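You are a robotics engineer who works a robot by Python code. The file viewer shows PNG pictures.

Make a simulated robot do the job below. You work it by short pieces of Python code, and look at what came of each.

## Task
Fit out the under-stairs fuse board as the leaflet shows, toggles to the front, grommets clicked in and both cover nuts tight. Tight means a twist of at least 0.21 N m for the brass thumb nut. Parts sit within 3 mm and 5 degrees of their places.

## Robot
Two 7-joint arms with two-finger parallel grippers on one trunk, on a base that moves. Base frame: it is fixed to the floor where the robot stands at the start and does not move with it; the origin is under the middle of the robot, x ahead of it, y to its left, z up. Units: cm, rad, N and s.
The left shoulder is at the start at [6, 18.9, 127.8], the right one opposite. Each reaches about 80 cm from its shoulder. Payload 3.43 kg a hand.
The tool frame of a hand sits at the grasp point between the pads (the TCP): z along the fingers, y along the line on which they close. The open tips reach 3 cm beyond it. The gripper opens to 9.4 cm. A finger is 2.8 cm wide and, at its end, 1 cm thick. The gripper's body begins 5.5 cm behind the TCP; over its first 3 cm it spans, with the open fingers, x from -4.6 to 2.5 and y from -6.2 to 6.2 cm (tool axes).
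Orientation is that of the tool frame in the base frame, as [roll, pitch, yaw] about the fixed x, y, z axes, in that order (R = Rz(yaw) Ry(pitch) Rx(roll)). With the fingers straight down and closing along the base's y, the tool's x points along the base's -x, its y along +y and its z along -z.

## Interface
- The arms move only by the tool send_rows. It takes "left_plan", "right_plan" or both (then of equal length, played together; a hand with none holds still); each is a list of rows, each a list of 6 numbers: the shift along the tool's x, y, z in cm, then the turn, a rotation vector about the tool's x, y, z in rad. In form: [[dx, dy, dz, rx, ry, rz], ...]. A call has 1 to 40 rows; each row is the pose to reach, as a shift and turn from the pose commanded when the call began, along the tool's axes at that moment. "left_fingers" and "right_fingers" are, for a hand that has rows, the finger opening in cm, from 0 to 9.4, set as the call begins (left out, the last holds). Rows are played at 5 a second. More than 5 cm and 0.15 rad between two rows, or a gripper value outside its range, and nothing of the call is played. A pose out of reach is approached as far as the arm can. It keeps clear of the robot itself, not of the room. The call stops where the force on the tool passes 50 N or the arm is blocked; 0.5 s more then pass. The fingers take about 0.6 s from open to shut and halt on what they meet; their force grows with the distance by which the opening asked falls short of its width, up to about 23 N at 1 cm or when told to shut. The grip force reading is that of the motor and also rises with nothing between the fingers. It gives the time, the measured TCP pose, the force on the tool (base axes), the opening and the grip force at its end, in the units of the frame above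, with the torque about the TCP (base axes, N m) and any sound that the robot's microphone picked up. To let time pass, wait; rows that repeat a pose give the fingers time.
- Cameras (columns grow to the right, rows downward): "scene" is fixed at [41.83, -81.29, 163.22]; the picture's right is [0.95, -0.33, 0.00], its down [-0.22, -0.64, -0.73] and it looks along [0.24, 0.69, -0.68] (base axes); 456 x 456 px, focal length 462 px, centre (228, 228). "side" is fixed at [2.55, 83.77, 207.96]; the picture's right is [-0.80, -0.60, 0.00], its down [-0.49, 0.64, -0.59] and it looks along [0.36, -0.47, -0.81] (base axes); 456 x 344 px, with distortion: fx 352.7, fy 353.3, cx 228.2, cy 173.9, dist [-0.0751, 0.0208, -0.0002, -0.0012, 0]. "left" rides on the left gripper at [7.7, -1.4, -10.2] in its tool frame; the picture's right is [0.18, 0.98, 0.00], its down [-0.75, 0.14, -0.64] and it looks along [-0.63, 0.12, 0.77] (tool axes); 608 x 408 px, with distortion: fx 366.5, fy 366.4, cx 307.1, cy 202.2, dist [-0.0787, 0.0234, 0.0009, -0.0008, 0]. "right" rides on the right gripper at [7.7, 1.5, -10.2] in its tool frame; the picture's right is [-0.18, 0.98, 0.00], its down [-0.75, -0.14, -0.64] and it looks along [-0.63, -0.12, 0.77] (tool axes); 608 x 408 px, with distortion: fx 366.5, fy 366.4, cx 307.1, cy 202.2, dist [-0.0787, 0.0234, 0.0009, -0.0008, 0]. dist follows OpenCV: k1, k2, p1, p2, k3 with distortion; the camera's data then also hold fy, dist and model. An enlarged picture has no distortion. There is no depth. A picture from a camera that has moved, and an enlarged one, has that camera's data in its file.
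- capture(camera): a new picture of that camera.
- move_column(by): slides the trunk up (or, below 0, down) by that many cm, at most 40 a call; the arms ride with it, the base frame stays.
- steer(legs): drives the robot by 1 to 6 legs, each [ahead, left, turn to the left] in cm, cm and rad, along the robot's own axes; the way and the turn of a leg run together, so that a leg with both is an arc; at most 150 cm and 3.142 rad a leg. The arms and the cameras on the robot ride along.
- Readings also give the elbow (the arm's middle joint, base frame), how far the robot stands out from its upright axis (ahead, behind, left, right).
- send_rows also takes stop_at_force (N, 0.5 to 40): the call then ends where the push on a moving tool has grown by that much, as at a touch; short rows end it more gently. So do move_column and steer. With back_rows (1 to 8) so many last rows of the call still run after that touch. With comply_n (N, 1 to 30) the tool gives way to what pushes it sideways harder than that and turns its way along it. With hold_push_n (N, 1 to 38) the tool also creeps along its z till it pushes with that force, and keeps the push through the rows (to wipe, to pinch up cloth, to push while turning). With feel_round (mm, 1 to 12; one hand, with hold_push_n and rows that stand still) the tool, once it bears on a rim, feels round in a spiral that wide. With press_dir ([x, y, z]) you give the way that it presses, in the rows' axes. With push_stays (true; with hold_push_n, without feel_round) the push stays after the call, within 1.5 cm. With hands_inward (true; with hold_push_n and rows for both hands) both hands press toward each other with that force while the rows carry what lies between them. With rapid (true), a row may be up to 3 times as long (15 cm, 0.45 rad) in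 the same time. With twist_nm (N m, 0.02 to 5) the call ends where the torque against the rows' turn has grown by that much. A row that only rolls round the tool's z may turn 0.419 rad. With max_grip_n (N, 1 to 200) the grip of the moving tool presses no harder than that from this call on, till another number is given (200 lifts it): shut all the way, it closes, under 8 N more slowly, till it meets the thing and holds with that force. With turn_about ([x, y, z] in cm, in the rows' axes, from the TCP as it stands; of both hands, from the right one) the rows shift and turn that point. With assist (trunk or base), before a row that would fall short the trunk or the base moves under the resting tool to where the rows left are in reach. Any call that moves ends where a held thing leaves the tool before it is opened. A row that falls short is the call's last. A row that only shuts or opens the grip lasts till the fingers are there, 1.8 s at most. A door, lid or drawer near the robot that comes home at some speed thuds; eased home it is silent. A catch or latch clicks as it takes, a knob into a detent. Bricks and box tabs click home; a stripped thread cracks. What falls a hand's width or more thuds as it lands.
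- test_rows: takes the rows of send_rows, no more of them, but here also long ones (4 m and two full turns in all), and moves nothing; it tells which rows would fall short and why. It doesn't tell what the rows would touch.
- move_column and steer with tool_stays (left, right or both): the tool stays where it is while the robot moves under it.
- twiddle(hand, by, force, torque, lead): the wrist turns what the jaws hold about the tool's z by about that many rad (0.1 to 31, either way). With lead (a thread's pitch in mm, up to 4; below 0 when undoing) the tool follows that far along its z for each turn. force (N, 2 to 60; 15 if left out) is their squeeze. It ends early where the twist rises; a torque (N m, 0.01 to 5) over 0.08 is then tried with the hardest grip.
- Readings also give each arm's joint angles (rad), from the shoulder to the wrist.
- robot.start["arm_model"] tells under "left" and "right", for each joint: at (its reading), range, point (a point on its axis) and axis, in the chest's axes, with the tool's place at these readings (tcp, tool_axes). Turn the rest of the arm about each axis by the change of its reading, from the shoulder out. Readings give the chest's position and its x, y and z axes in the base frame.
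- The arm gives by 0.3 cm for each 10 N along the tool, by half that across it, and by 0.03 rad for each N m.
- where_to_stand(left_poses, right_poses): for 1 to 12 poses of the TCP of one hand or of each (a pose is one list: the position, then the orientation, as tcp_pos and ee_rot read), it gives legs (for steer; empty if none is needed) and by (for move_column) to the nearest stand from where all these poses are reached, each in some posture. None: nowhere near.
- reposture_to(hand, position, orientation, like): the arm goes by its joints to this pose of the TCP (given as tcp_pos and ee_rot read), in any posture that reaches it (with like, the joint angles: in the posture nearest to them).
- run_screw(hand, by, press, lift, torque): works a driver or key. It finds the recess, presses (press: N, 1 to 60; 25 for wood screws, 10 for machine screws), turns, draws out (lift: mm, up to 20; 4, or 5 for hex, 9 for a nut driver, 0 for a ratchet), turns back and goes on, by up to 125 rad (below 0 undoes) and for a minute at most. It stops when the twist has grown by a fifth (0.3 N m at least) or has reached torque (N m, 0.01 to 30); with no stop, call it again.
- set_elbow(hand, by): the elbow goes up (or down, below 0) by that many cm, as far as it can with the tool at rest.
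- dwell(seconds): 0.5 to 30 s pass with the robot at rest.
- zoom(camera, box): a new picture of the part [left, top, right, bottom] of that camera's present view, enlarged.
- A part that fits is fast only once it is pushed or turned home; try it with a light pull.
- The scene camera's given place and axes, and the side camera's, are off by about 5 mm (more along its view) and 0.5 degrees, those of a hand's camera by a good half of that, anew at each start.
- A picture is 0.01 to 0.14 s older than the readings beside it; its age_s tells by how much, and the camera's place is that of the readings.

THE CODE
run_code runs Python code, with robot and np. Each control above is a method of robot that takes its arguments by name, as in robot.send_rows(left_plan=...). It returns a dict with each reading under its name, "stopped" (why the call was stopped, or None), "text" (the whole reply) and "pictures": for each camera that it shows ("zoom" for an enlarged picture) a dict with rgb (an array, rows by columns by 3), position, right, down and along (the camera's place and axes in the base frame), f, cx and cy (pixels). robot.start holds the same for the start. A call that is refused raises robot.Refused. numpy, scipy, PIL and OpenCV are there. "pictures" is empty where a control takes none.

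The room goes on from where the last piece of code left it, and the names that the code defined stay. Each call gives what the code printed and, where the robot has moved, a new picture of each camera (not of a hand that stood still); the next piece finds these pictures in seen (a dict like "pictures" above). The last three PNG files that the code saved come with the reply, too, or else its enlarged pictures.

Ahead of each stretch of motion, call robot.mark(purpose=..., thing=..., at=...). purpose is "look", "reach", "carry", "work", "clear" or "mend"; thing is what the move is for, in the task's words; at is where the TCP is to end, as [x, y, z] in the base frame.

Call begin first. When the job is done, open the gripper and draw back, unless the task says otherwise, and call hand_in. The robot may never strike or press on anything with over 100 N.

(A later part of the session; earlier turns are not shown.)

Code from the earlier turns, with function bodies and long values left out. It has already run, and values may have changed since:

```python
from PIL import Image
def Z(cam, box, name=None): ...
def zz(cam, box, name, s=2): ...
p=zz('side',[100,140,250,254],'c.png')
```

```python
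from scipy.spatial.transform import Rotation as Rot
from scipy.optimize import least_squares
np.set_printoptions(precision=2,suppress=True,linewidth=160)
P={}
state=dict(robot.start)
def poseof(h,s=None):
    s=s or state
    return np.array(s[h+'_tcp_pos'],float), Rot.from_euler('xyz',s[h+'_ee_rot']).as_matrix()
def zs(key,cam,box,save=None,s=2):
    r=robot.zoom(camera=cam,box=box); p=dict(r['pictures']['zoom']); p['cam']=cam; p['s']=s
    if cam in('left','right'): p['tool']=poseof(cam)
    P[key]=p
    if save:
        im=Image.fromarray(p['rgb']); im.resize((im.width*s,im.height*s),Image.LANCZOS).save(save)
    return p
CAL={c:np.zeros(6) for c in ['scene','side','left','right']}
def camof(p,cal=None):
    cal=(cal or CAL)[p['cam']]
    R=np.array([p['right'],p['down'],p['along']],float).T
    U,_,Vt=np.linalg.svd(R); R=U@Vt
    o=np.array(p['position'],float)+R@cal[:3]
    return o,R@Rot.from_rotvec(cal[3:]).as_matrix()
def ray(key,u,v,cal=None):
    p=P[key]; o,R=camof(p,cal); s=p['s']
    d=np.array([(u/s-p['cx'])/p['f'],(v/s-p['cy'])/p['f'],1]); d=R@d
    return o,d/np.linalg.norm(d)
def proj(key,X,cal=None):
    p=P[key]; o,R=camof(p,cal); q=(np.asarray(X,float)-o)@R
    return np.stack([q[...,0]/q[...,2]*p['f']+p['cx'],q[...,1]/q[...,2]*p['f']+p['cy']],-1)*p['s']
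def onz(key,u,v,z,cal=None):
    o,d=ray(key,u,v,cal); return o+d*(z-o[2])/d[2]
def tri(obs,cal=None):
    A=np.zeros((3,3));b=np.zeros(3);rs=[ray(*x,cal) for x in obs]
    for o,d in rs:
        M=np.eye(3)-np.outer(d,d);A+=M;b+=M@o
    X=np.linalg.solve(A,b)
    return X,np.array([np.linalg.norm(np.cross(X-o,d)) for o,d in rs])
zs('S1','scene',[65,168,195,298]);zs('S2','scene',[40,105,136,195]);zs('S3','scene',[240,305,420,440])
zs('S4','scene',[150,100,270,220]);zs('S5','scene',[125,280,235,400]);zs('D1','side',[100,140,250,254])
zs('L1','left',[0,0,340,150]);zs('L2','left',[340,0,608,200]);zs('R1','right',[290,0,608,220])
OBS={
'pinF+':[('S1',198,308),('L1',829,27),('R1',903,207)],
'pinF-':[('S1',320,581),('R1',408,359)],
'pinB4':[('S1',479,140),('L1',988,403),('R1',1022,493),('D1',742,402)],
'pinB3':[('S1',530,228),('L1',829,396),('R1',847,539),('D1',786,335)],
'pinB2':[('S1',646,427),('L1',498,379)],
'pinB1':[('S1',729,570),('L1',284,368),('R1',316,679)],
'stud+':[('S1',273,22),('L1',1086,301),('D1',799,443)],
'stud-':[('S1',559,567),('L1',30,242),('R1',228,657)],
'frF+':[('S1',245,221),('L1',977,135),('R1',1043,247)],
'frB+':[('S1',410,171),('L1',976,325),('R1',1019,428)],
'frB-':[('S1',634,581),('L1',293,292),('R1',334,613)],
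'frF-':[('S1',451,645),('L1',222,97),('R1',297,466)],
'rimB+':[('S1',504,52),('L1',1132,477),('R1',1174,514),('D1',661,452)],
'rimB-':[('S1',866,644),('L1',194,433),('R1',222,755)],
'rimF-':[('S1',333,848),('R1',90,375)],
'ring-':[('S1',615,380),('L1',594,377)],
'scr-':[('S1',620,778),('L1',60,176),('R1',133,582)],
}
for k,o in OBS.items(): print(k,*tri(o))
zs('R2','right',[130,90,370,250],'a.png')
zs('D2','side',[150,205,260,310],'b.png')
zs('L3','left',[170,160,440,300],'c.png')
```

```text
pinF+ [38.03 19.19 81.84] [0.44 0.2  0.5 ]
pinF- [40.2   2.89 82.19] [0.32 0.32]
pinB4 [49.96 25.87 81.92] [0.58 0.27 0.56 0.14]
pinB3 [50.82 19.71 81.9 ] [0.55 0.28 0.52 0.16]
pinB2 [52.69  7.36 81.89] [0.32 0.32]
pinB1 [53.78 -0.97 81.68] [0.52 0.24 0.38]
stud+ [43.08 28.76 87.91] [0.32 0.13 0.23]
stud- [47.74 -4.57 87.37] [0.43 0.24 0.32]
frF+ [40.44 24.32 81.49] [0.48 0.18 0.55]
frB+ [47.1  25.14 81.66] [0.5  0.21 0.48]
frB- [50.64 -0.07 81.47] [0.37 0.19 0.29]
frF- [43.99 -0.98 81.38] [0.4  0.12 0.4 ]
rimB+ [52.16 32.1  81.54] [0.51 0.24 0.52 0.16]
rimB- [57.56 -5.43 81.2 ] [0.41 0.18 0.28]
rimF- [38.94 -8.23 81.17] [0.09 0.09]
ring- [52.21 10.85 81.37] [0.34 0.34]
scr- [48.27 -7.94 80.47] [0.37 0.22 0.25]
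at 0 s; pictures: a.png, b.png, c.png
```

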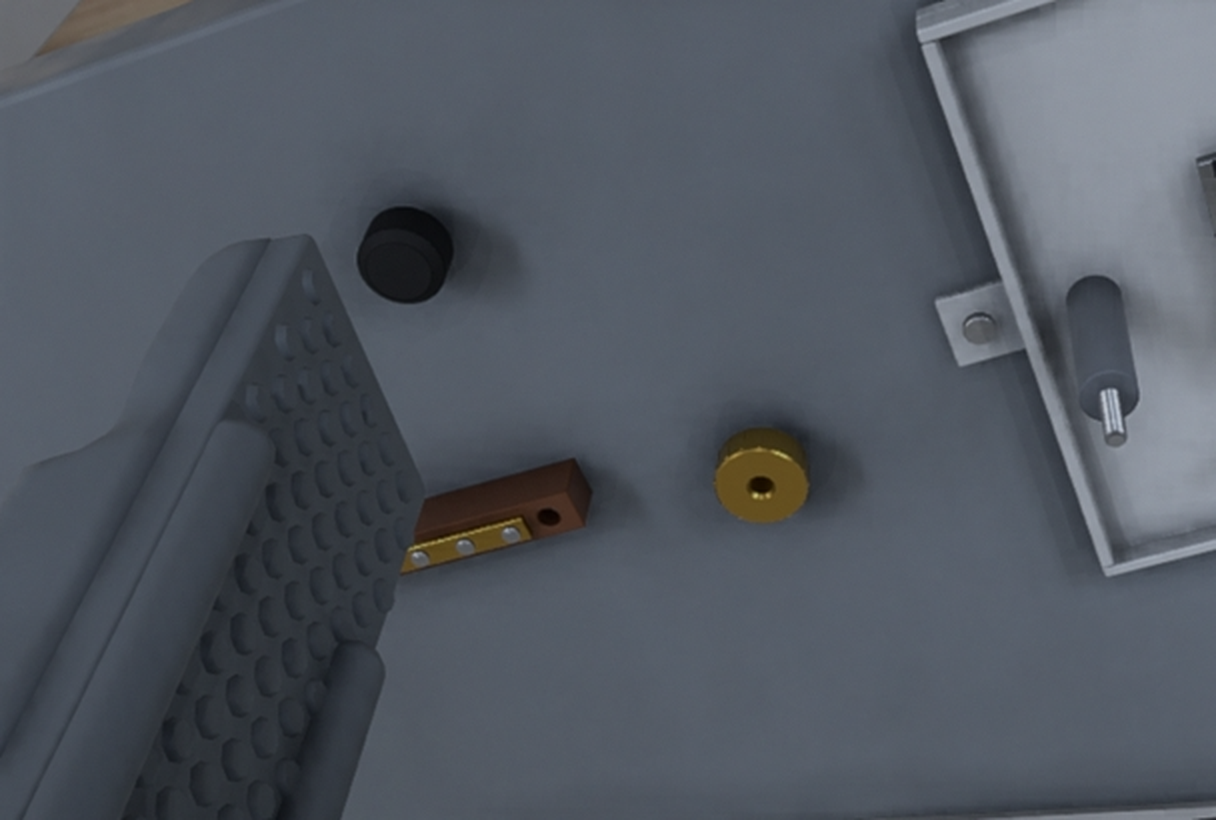

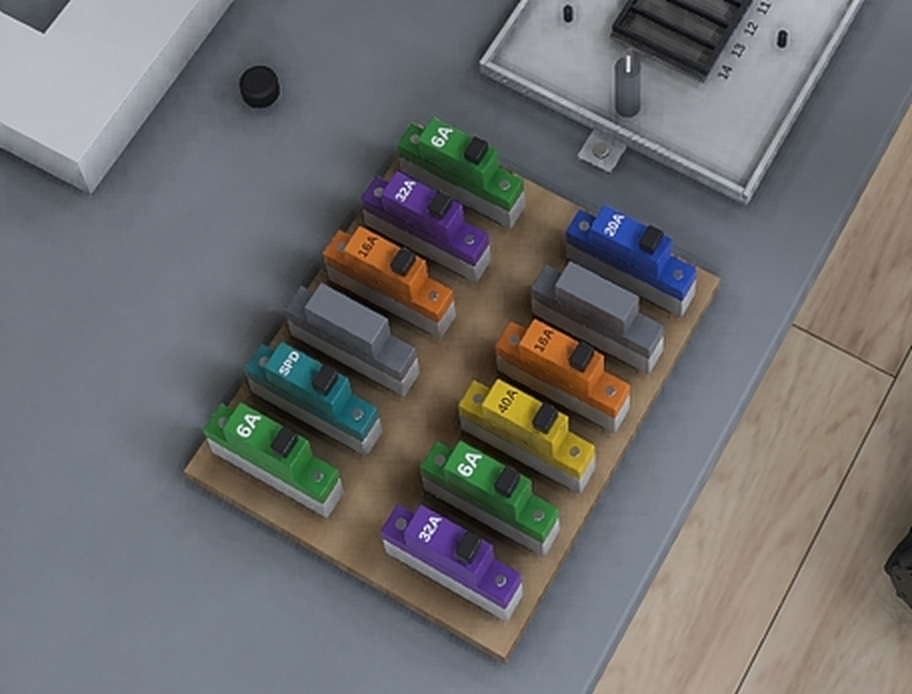

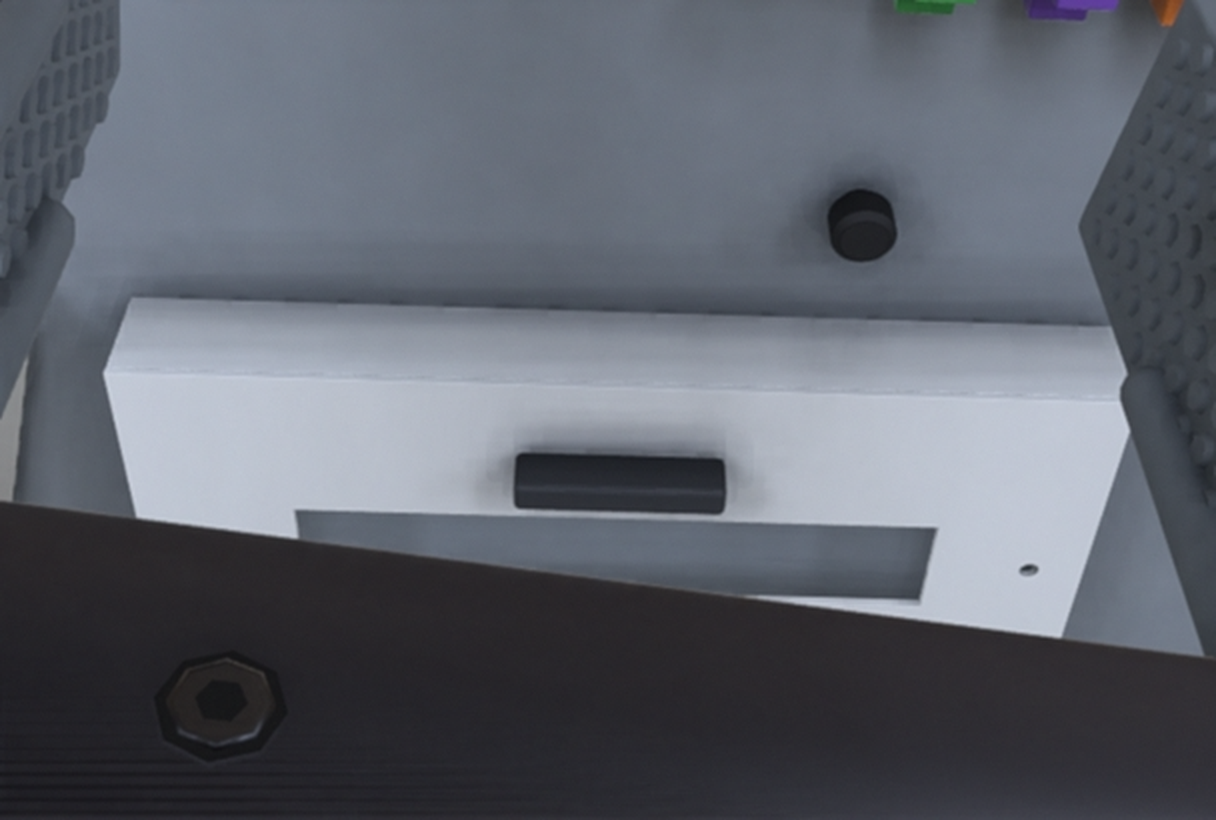

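```python
OBS.update({
'mF1f':[('S2',234,622),('D2',679,275)],'mF1b':[('S2',439,568),('D2',584,226),('L2',303,222)],
'mF3f':[('S2',177,490),('D2',610,392)],'mF3b':[('S2',375,440),('D2',514,339),('L2',576,236)],
'mF4f':[('S2',151,427),('D2',574,452),('L2',802,4)],'mF4b':[('S2',346,378),('D2',479,398),('L2',711,243)],
'mF5f':[('S2',124,367),('D2',539,516),('L2',953,9)],'mF5b':[('S2',317,319),('D2',440,460),('L2',846,251)],
'mF6f':[('S2',100,308),('D2',501,581),('L2',1101,18)],'mF6b':[('S2',289,262),('D2',401,524),('L2',980,259)],
'mB1f':[('S2',612,523),('D2',505,186),('L2',267,400)],'mB1b':[('S2',805,470),('D2',415,139)],
'mB2f':[('S2',577,458),('D2',470,240),('L2',394,407)],'mB2b':[('S2',768,408),('D2',378,192)],
'mB3f':[('S2',542,397),('D2',434,296),('L2',520,413)],
'mB5f':[('S2',478,280),('D2',358,415),('L2',769,425)],'mB5b':[('S2',660,235),('D2',262,364),('L2',692,598)],
'mB6f':[('S2',448,225),('D2',318,477),('L2',892,433)],'mB6b':[('S2',628,180),('D2',222,423),('L2',806,603)],
'cvF+':[('S4',117,179),('D1',292,541)],'cvB+':[('S4',511,74),('D1',58,425)],'cvF-':[('S4',520,657),('D1',595,134),('L3',104,373)],
'cvH+':[('S4',337,147),('D1',191,456),('L3',1028,570)],
'cwF+':[('S4',328,205),('D1',257,423),('L3',937,528)],'cwB+':[('S4',430,178),('D1',201,396),('L3',920,601)],
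'cwB-':[('S4',718,479),('D1',413,134)],'cwF-':[('S4',609,512),('D1',465,159),('L3',295,510)],
'cbF-':[('S4',522,746),('L3',132,298)],
'gA':[('S4',96,378),('D1',457,468),('L3',863,241),('D2',259,81)],
'gB':[('S5',154,411),('R2',403,268)],'nA':[('S5',417,113),('R2',761,487)],'bus+':[('S5',471,290),('R2',548,517)],
})
OBS['scr-'].append(('R2',979,329)); OBS['stud-'].append(('R2',1115,438))
OBS['scr+']=[('L1',1181,236),('L2',53,253),('D2',601,149),('D1',773,532)]
OBS['pinF+'].append(('D2',782,35));OBS['pinB4'].append(('D2',568,10))
LEVEL=[['pinF+','pinF-','pinB1','pinB2','pinB3','pinB4'],['stud+','stud-'],['frF+','frB+','frF-','frB-'],['rimB+','rimB-','rimF-'],
 [k for k in OBS if k[0]=='m'],['cvF+','cvB+','cvF-','cvH+','cwF+','cwB+','cwB-','cwF-'],['gA','gB'],['scr+','scr-']]
cams=['scene','side','left','right']
EXTRA=[]
def bundle(verbose=True):
    global CAL,X
    names=list(OBS); X0=np.array([tri(OBS[k])[0] for k in names])
    def unpack(x):
        return {c:x[6*i:6*i+6] for i,c in enumerate(cams)},dict(zip(names,x[24:].reshape(-1,3)))
    def res(x):
        cal,XX=unpack(x); r=[]
        cc={}
        for k in names:
            for key,u,v in OBS[k]:
                if key not in cc: cc[key]=camof(P[key],cal)
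                o,R=cc[key];p=P[key];q=(XX[k]-o)@R
                r+=[((q[0]/q[2]*p['f']+p['cx'])*p['s']-u)/1.5,((q[1]/q[2]*p['f']+p['cy'])*p['s']-v)/1.5]
        for g in LEVEL:
            z=np.array([XX[k][2] for k in g]); r+=list((z-z.mean())/0.02)
        for c in cams:
            s=1 if c in('scene','side') else 0.55
            r+=list(cal[c][:3]/(np.array([.3,.3,.5])*s))+list(cal[c][3:]/(0.0055*s))
        for f in EXTRA: r+=list(f(cal,XX))
        return np.array(r)
    x0=np.r_[np.concatenate([CAL[c] for c in cams]),X0.ravel()]
    sol=least_squares(res,x0,loss='soft_l1',x_scale='jac')
    CAL,X=unpack(sol.x)
    if verbose:
        print('cost',sol.cost,len(sol.fun))
        for c in cams: print(c,CAL[c][:3],np.degrees(CAL[c][3:]))
    return sol
sol=bundle()
for k in OBS: print(k,X[k],[tuple(np.round(proj(key,X[k])-(u,v),0)) and float(np.round(np.linalg.norm(proj(key,X[k])-(u,v)),1)) for key,u,v in OBS[k]])
```

```text
cost 45.390677180661974 358
scene [0.05 0.2  1.1 ] [-0.23 -0.17  0.22]
side [-0.05  0.03 -0.41] [-0.05 -0.05  0.14]
left [-0.06 -0.13  0.08] [-0.08 -0.1  -0.43]
right [ 0.04  0.15 -0.4 ] [-0.02 -0.01  0.12]
pinF+ [38.06 19.08 81.62] [1.7, 0.8, 0.2, 0.7]
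pinF- [40.28  3.02 81.62] [1.4, 1.0]
pinB4 [50.03 25.86 81.62] [1.4, 1.1, 1.3, 0.9, 0.1]
pinB3 [50.91 19.69 81.62] [0.9, 0.4, 1.5, 0.7]
pinB2 [52.69  7.   81.62] [0.9, 0.8]
pinB1 [53.82 -1.14 81.62] [1.2, 0.6, 1.3]
stud+ [43.22 28.62 87.27] [1.4, 0.2, 1.8]
stud- [47.83 -4.76 87.27] [1.1, 1.3, 0.6, 1.3]
frF+ [40.44 24.17 81.37] [0.5, 0.8, 1.2]
frB+ [47.12 25.07 81.38] [1.3, 2.3, 3.3]
frB- [50.68 -0.24 81.37] [1.6, 1.0, 1.3]
frF- [44.07 -1.16 81.36] [0.7, 2.4, 6.0]
rimB+ [52.27 32.15 81.15] [1.5, 0.4, 2.3, 0.3]
rimB- [57.57 -5.6  81.15] [2.1, 2.2, 0.7]
rimF- [38.92 -8.29 81.14] [8.1, 2.3]
ring- [52.21 10.49 81.08] [1.4, 1.8]
scr- [48.31 -8.13 80.42] [0.1, 1.0, 0.2, 0.7]
mF1f [32.89 37.55 84.89] [0.6, 1.0]
mF1b [39.1  38.38 84.89] [0.9, 0.1, 0.6]
mF3f [31.78 45.5  84.88] [0.4, 0.4]
mF3b [37.97 46.32 84.89] [0.7, 1.0, 0.3]
mF4f [31.3  49.44 84.89] [1.7, 0.3, 1.0]
mF4b [37.41 50.28 84.89] [0.8, 1.2, 0.6]
mF5f [30.66 53.42 84.89] [0.4, 0.4, 0.4]
mF5b [36.87 54.29 84.89] [0.5, 0.8, 0.6]
mF6f [30.12 57.4  84.89] [0.7, 0.6, 0.4]
mF6b [36.32 58.28 84.89] [0.4, 0.5, 0.4]
mB1f [44.44 39.1  84.89] [0.4, 0.9, 0.5]
mB1b [50.6  40.01 84.89] [0.4, 0.8]
mB2f [43.89 43.1  84.89] [0.1, 0.5, 0.4]
mB2b [50.09 43.98 84.89] [0.5, 0.9]
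mB3f [43.31 47.07 84.89] [0.6, 0.5, 0.7]
mB5f [42.19 55.03 84.88] [0.5, 0.3, 0.2]
mB5b [48.43 55.91 84.88] [1.3, 2.4, 1.4]
mB6f [41.66 59.   84.88] [0.8, 0.8, 0.5]
mB6b [47.88 59.89 84.89] [0.4, 0.9, 0.8]
cvF+ [66.06 52.97 84.12] [1.8, 1.0]
cvB+ [84.93 56.16 84.12] [0.8, 1.6]
cvF- [72.04 15.51 84.12] [0.8, 2.0, 0.8]
cvH+ [75.84 52.49 84.12] [1.5, 1.0, 0.6]
cwF+ [74.13 48.04 84.12] [0.9, 1.1, 0.4]
cwB+ [78.79 48.8  84.11] [2.4, 0.2, 2.5]
cwB- [82.71 23.54 84.12] [0.0, 0.0]
cwF- [78.07 22.9  84.12] [0.4, 0.7, 0.6]
cbF- [72.06 15.57 79.88] [0.9, 1.1]
gA [62.27 41.72 81.91] [0.5, 1.1, 1.6, 1.0]
gB [ 42.48 -23.17  81.91] [0.1, 0.1]
nA [ 51.74 -15.38  81.69] [0.6, 0.6]
bus+ [ 51.61 -22.01  81.73] [0.4, 0.5]
scr+ [42.7  31.98 80.42] [0.8, 0.6, 0.8, 1.0]
at 0 s; pictures: none, as the robot has not moved
```

```python
zs('S6','scene',[238,368,314,444],'a.png')
zs('S7','scene',[115,190,191,266],'b.png')
p=zs('S8','scene',[125,110,201,186])
im=np.clip((p['rgb']/255.)**0.5*255,0,255).astype('uint8'); Image.fromarray(im).resize((912,912),Image.LANCZOS).save('c.png')
```

```text
at 0 s; pictures: a.png, b.png, c.png
```

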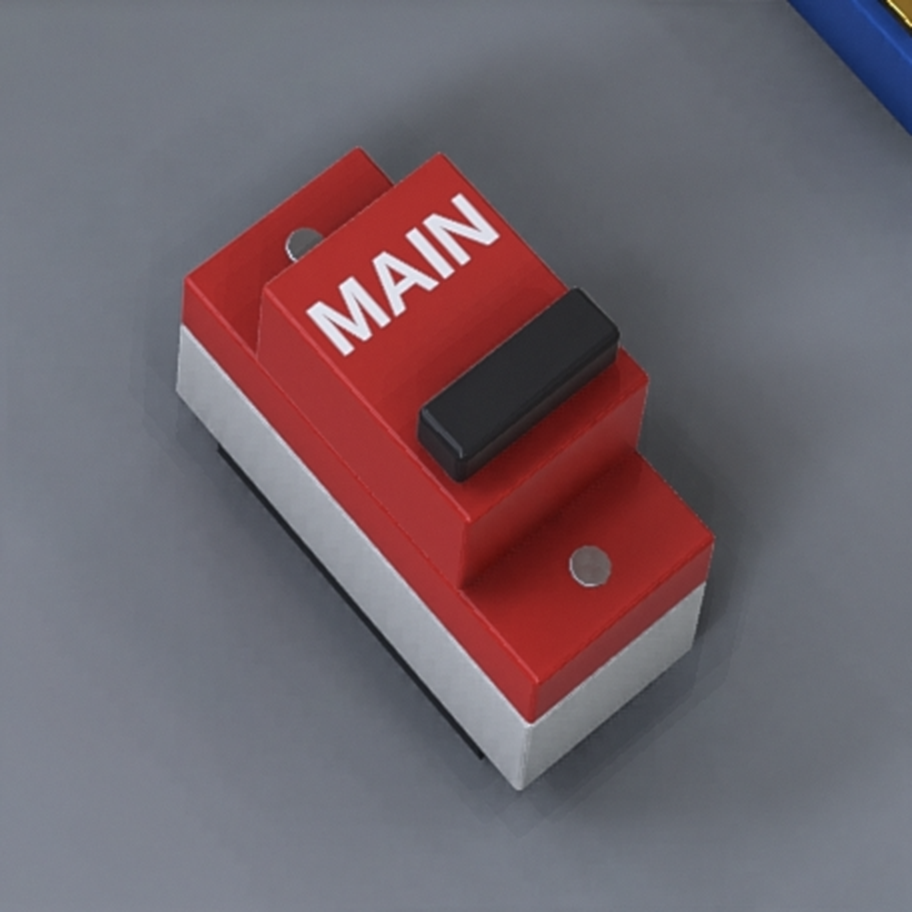

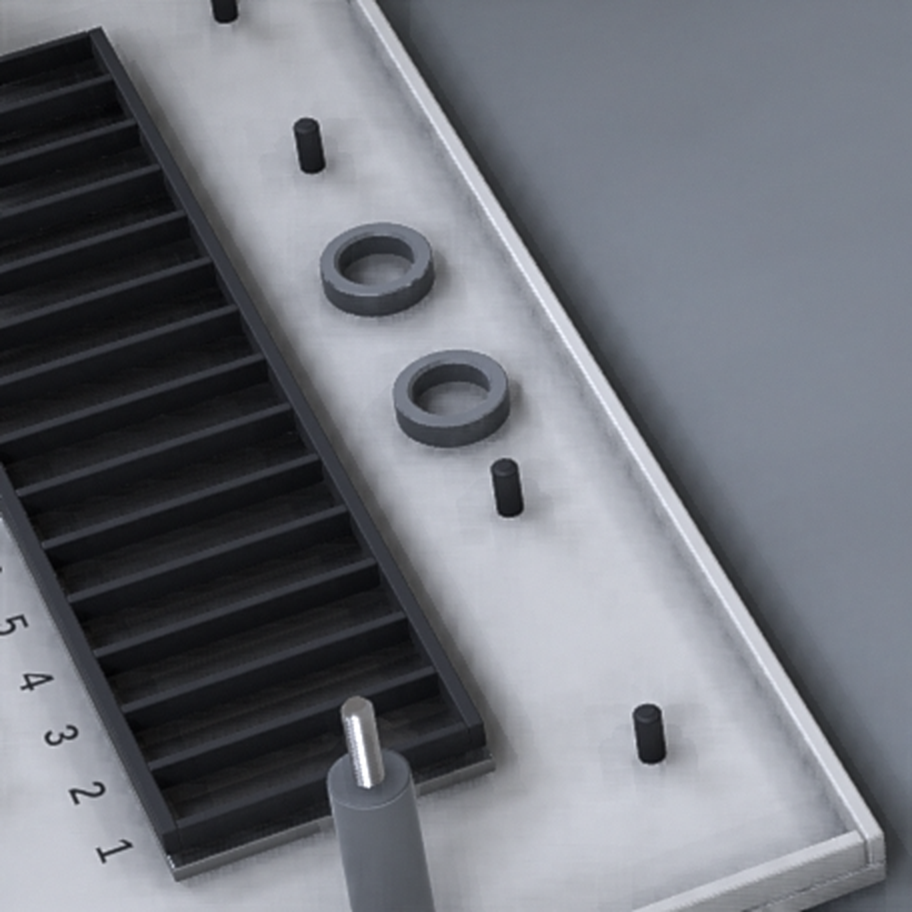

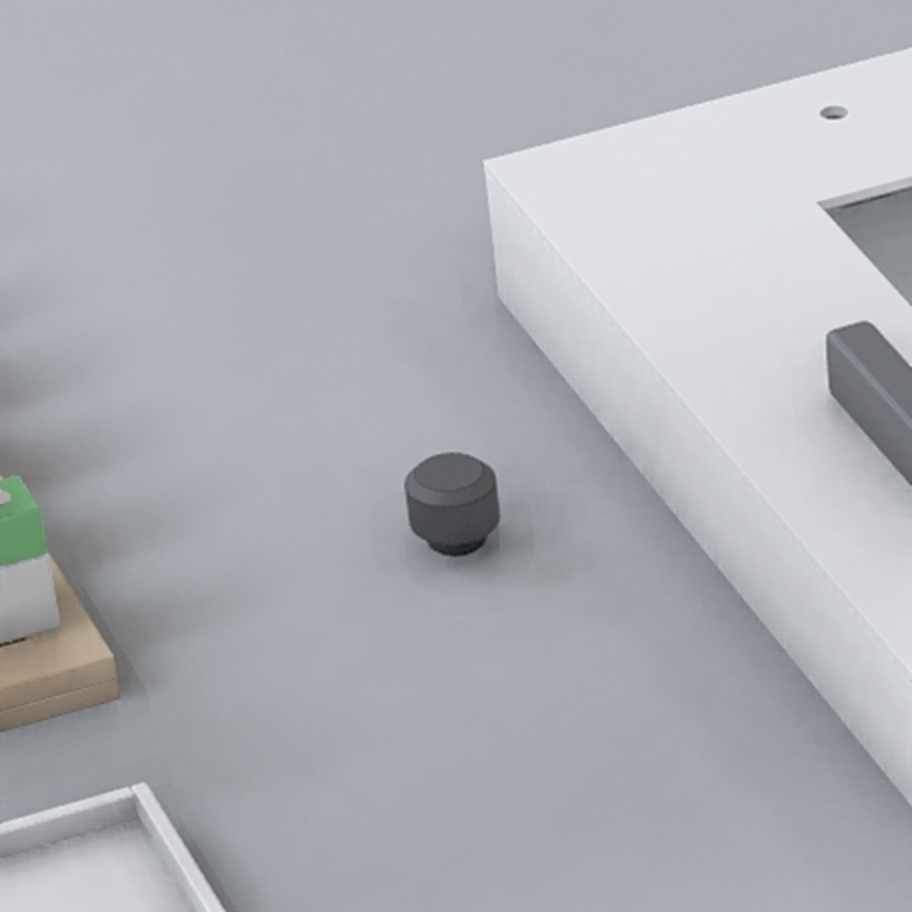

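```python
zs('S9','scene',[288,330,364,406],'a.png')
zs('S10','scene',[350,297,426,373],'b.png')
zs('D3','side',[240,75,340,150],'c.png')
```

```text
at 0 s; pictures: a.png, b.png, c.png
```

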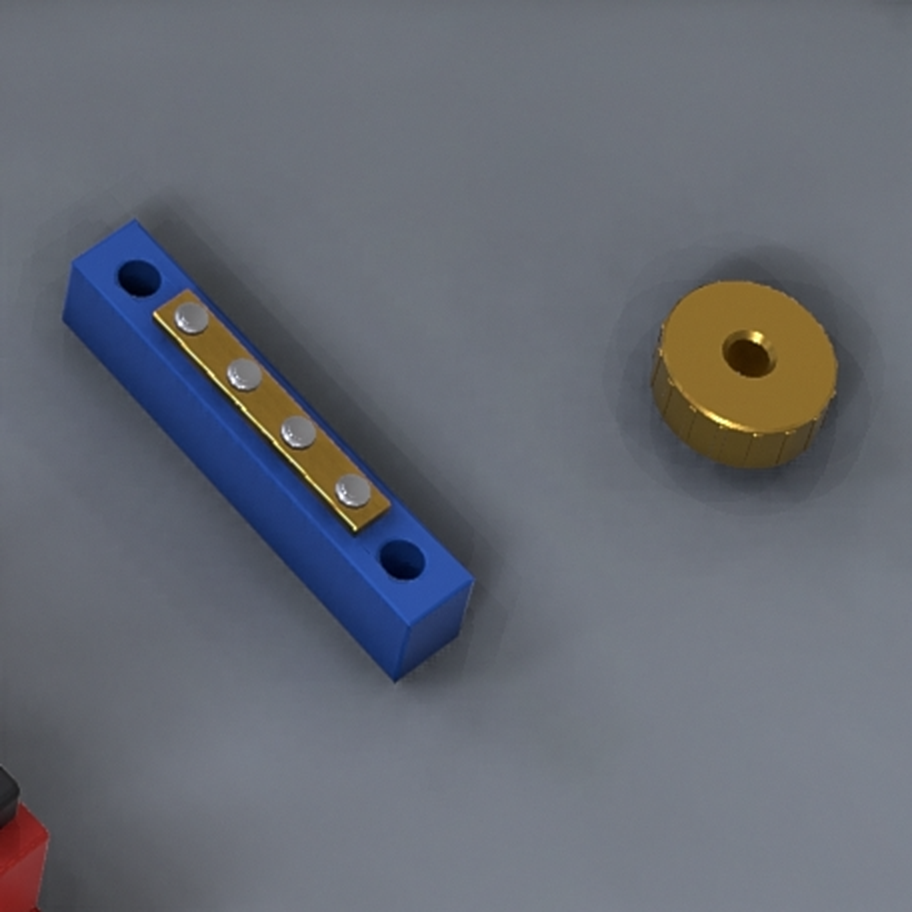

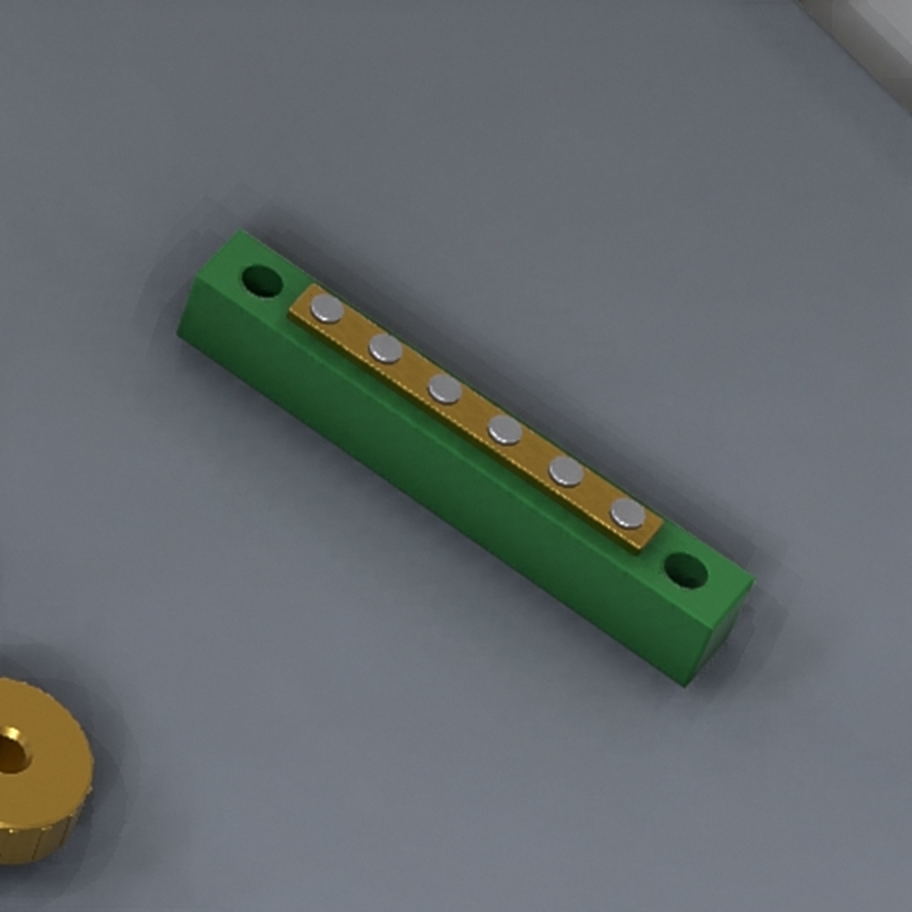

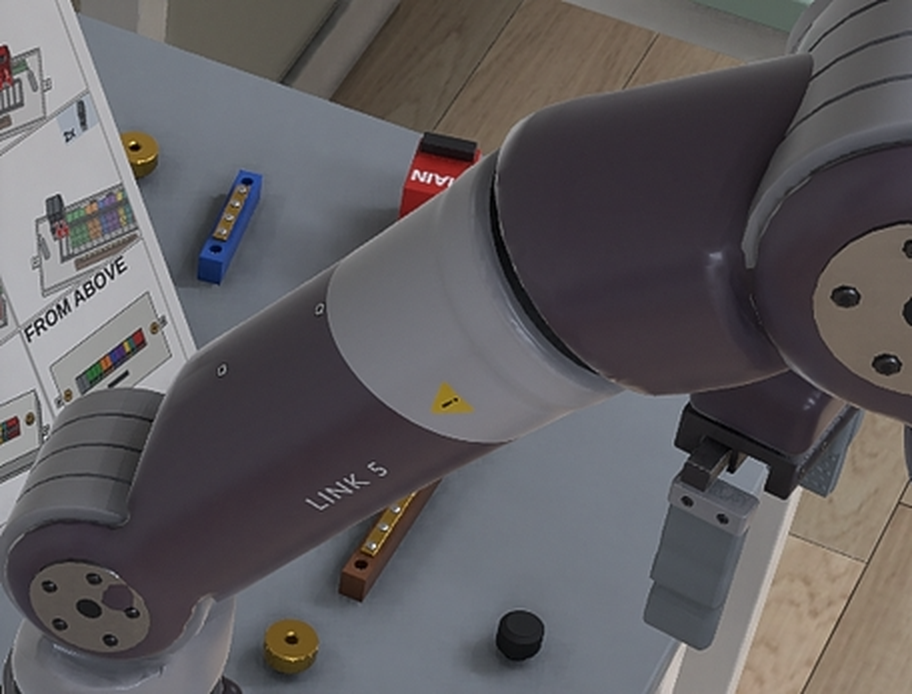

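```python
OBS['blue+']=[('S9',139,277),('D3',216,248)];OBS['blue-']=[('S9',402,559),('D3',247,179)]
OBS['nB']=[('S9',749,353),('D3',136,147)];OBS['nA'].append(('D3',291,638));OBS['gB'].append(('D3',520,624));OBS['bus+'].append(('D3',360,565))
LEVEL+=[['blue+','blue-'],['nA','nB']]
sol=bundle()
for k in ['blue+','blue-','nA','nB','gA','gB','bus+','stud+','stud-','pinF+','pinF-','pinB1','pinB2','pinB3','pinB4','ring-','cbF-','cvF-','scr+']: print(k,X[k])
def vert(key,top,bot,ztop):
    # height of point 'bot' vertically beneath 'top'
    T=onz(key,*top,ztop); zs_=np.arange(76,92,0.01); pts=np.c_[np.tile(T[:2],(len(zs_),1)),zs_]
    e=np.linalg.norm(proj(key,pts)-bot,axis=1); return T,zs_[e.argmin()],e.min()
print('blue',vert('S9',(410,626),(395,682),X['blue+'][2]),vert('S9',(72,263),(63,321),X['blue+'][2]))
print('green',vert('S10',(712,627),(685,687),81.6),onz('S10',262,280,81.6),onz('S10',686,570,81.6))
print('brown',vert('S5',(707,815),(709,850),81.6),onz('S5',471,290,81.6),onz('S5',716,774,81.6))
for c in [(72,263),(135,220),(474,579),(410,626)]: print(onz('S9',*c,81.6))
print('main')
for z in [84.0,84.2,84.4]:
    print(z,[onz('S6',*c,z) for c in [(185,279),(359,146),(714,537),(537,684)]],vert('S6',(537,684),(521,790),z))
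print('nose',vert('S6',(462,587),(470,520),84.2))
print('tray mod',vert('S2',(224,660),(243,738),84.85),vert('S2',(259,625),(253,560),84.85))
print('rings',onz('S7',377,260,81.1),onz('S7',451,389,81.1),onz('S7',408,391,81.1),onz('S7',494,388,81.1),onz('S7',394,392,81.1),onz('S7',508,386,81.1))
print('pin',vert('S7',(648,712),(651,756),81.6),onz('S7',634,714,81.6),onz('S7',662,712,81.6))
print('stud',vert('S7',(356,707),(370,779),87.27))
print('grom',onz('S8',405,483,81.7),onz('S8',496,480,81.7),onz('S8',428,540,80.1),onz('S8',485,538,80.1),vert('S8',(449,471),(456,537),81.9))
print('nut',onz('S9',659,350,81.6),onz('S9',836,365,81.6))
```

```text
cost 47.351623243091474 380
scene [0.03 0.22 1.22] [-0.21 -0.18  0.22]
side [-0.08  0.05 -0.4 ] [-0.04 -0.02  0.17]
left [-0.06 -0.13  0.06] [-0.06 -0.09 -0.42]
right [ 0.04  0.16 -0.39] [0.01 0.02 0.11]
blue+ [ 71.4  -37.78  81.78]
blue- [ 73.13 -43.75  81.78]
nA [ 51.72 -15.35  81.71]
nB [ 80.19 -42.29  81.71]
gA [62.22 41.71 81.95]
gB [ 42.47 -23.14  81.95]
bus+ [ 51.59 -21.96  81.74]
stud+ [43.19 28.62 87.29]
stud- [47.81 -4.74 87.3 ]
pinF+ [38.03 19.08 81.65]
pinF- [40.26  3.03 81.65]
pinB1 [53.78 -1.12 81.65]
pinB2 [52.66  7.01 81.65]
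pinB3 [50.87 19.69 81.65]
pinB4 [49.99 25.86 81.65]
ring- [52.18 10.5  81.11]
cbF- [72.01 15.58 79.91]
cvF- [71.98 15.51 84.15]
scr+ [42.67 31.98 80.45]
blue (array([ 72.72, -44.82,  81.78]), np.float64(80.02000000000206), np.float64(0.1526629713284561)) (array([ 70.47, -37.18,  81.78]), np.float64(80.02000000000206), np.float64(0.7551874365936516))
green (array([ 92.48, -44.08,  81.6 ]), np.float64(79.79000000000194), np.float64(1.3383249940364625)) [ 89.2  -35.56  81.6 ] [ 92.73 -43.01  81.6 ]
brown (array([ 53.06, -38.97,  81.6 ]), np.float64(79.84000000000196), np.float64(0.11488807252668877)) [ 51.59 -21.87  81.6 ] [ 53.6 -38.   81.6]
[ 70.53 -37.08  81.6 ]
[ 71.87 -36.69  81.6 ]
[ 74.11 -44.35  81.6 ]
[ 72.78 -44.74  81.6 ]
main
84.0 [array([ 59.37, -43.33,  84.  ]), array([ 62.67, -42.19,  84.  ]), array([ 65.15, -49.55,  84.  ]), array([ 61.86, -50.67,  84.  ])] (array([ 61.86, -50.67,  84.  ]), np.float64(80.5000000000023), np.float64(2.1738261251431465))
84.2 [array([ 59.32, -43.43,  84.2 ]), array([ 62.61, -42.29,  84.2 ]), array([ 65.09, -49.63,  84.2 ]), array([ 61.81, -50.75,  84.2 ])] (array([ 61.81, -50.75,  84.2 ]), np.float64(80.71000000000241), np.float64(2.174456925953746))
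84.4 [array([ 59.28, -43.52,  84.4 ]), array([ 62.56, -42.38,  84.4 ]), array([ 65.03, -49.71,  84.4 ]), array([ 61.76, -50.82,  84.4 ])] (array([ 61.76, -50.82,  84.4 ]), np.float64(80.92000000000252), np.float64(2.175546492189646))
nose (array([ 61.37, -49.11,  84.2 ]), np.float64(86.27000000000525), np.float64(1.828596695839931))
tray mod (array([32.44, 35.78, 84.85]), np.float64(82.00000000000307), np.float64(4.478375722775902)) (array([33.58, 37.26, 84.85]), np.float64(87.08000000000567), np.float64(12.634151150801522))
rings [51.54 15.22 81.1 ] [52.19 10.45 81.1 ] [51.29 10.7  81.1 ] [53.08 10.17 81.1 ] [51.   10.77 81.1 ] [53.38 10.14 81.1 ]
pin (array([53.84, -1.06, 81.6 ]), np.float64(80.32000000000221), np.float64(2.756759091390299)) [53.55 -1.02 81.6 ] [54.11 -1.16 81.6 ]
stud (array([47.82, -4.7 , 87.27]), np.float64(85.30000000000476), np.float64(0.8686969032425456))
grom [61.07 42.17 81.7 ] [63.34 41.52 81.7 ] [61.42 41.78 80.1 ] [62.86 41.37 80.1 ] (array([62.23, 42.03, 81.9 ]), np.float64(79.86000000000197), np.float64(0.9186254841965247))
nut [ 78.89 -41.71  81.6 ] [ 81.48 -42.9   81.6 ]
at 0 s; pictures: none, as the robot has not moved
```

```python
zs('S11','scene',[10,20,86,96],'a.png')
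zs('S12','scene',[0,120,90,210],'b.png')
zs('D4','side',[215,140,291,197],'c.png')
for h,keys in (('left',['S11','D4']),('right',['S12'])):
    t,R=poseof(h)
    for key in keys:
        print(h,key,[ (sy,sx,proj(key,t+R@np.array([sx*1.4,sy*4.7,3.0])).round()) for sy in(-1,1) for sx in (-1,1)])
```

```text
left S11 [(-1, -1, array([583., 836.])), (-1, 1, array([427., 859.])), (1, -1, array([549., 629.])), (1, 1, array([402., 650.]))]
left D4 [(-1, -1, array([471., 371.])), (-1, 1, array([555., 420.])), (1, -1, array([270., 598.])), (1, 1, array([356., 651.]))]
right S12 [(-1, -1, array([276., 807.])), (-1, 1, array([101., 843.])), (1, -1, array([263., 499.])), (1, 1, array([102., 530.]))]
at 0 s; pictures: a.png, b.png, c.png
```

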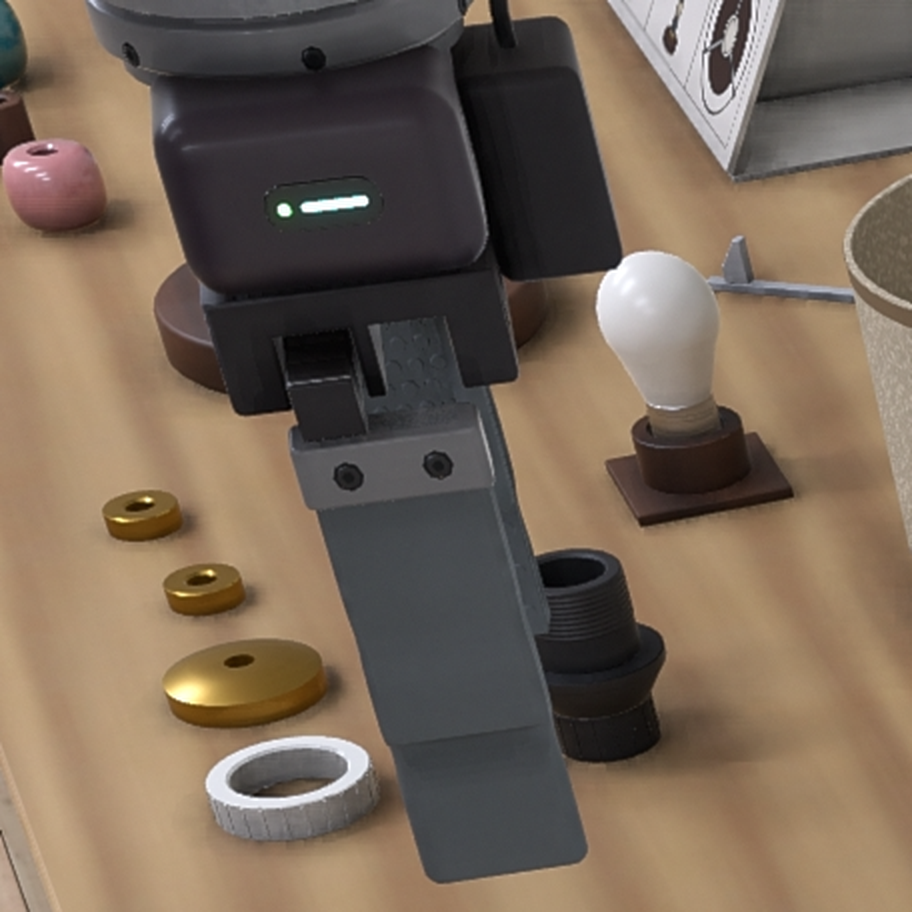

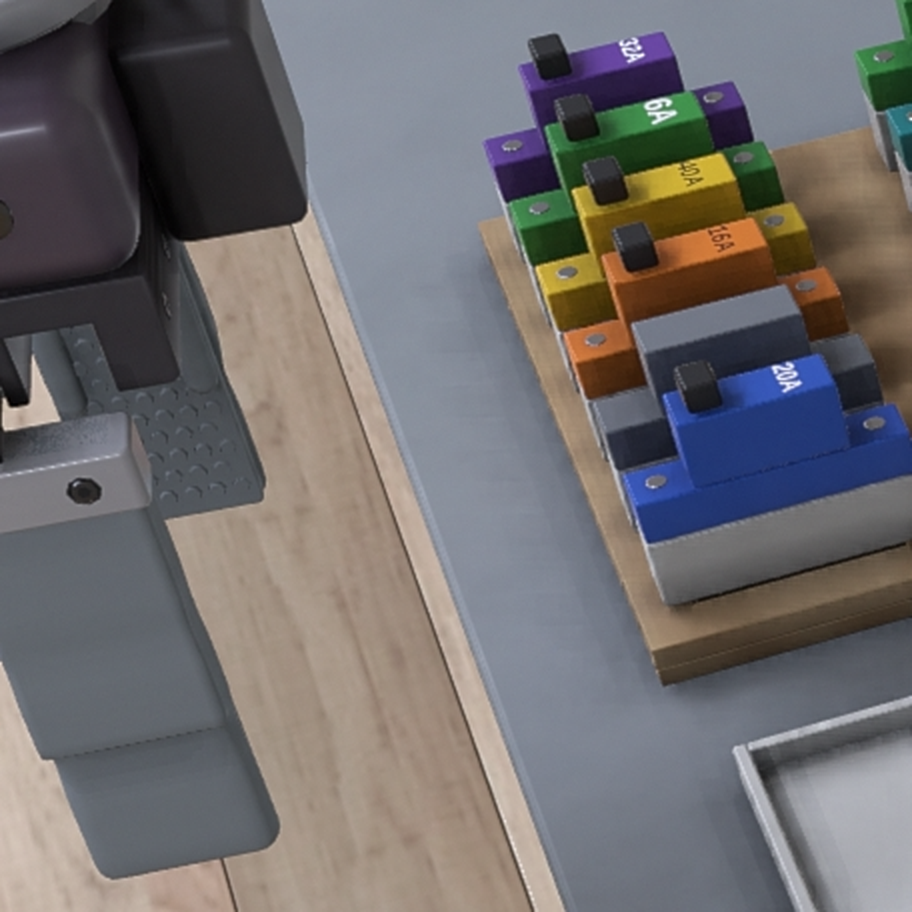

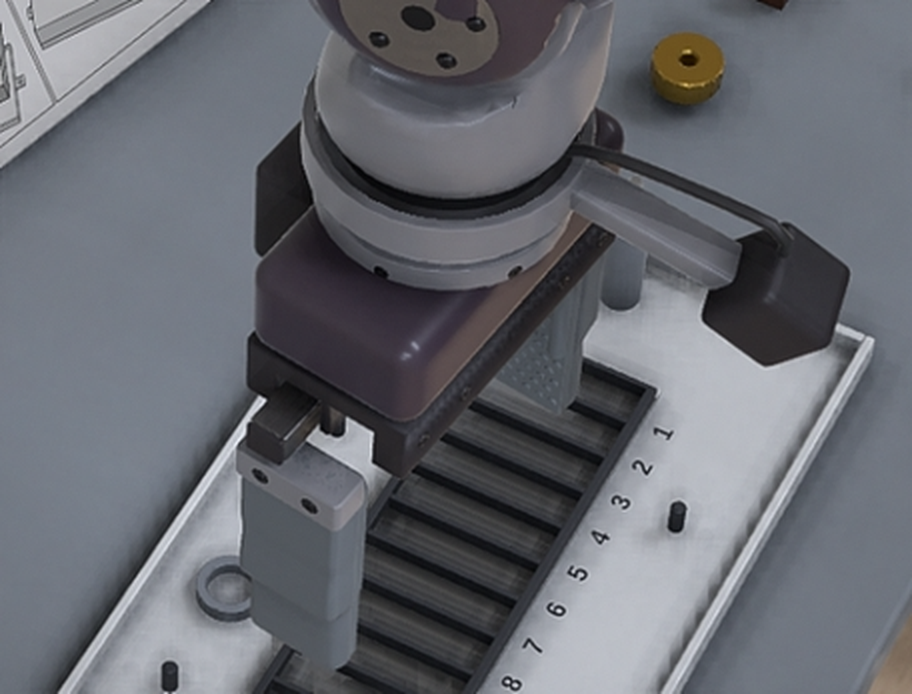

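```python
zs('D0','side',[0,0,456,344],'a.png'); zs('S0','scene',[0,0,456,456],'b.png'); zs('D5','side',[250,110,456,344],'c.png')
def Rdown(yaw):  # fingers down; yaw = heading of the tool's x axis in the base frame
    x=np.array([np.cos(yaw),np.sin(yaw),0]);z=np.array([0,0,-1.]);return np.c_[x,np.cross(z,x),z]
def pose6(p,R): return [float(v) for v in list(p)+list(Rot.from_matrix(R).as_euler('xyz'))]
for nm,h,p,yaw in [('green','right',[91,-39.3,83.5],115),('green','right',[91,-39.3,83.5],-65),('nutB','right',[80.2,-42.3,83.5],180),('blue','right',[72.3,-40.8,83.5],106),('cover','left',[73.5,35,88],99),('gA','left',[62.2,41.7,84],180)]:
    r=robot.where_to_stand(**{h+'_poses':[pose6(p,Rdown(np.radians(yaw)))]}); print(nm,r['text'] if r else r)
```

```text
green legs: [[37.5, -7.5, 0.0], [0.0, 0.0, 0.262]]
by: -10.0
green legs: [[37.5, -7.5, 0.0], [0.0, 0.0, 0.262]]
by: -10.0
nutB legs: [[37.5, -7.5, 0.0]]
by: 0.0
blue legs: [[30.0, -7.5, 0.0]]
by: 0.0
cover legs: [[22.5, 7.5, 0.0]]
by: -10.0
gA legs: [[15.0, 7.5, 0.0]]
by: -10.0
at 0 s; pictures: scene, side, a.png, b.png, c.png
```

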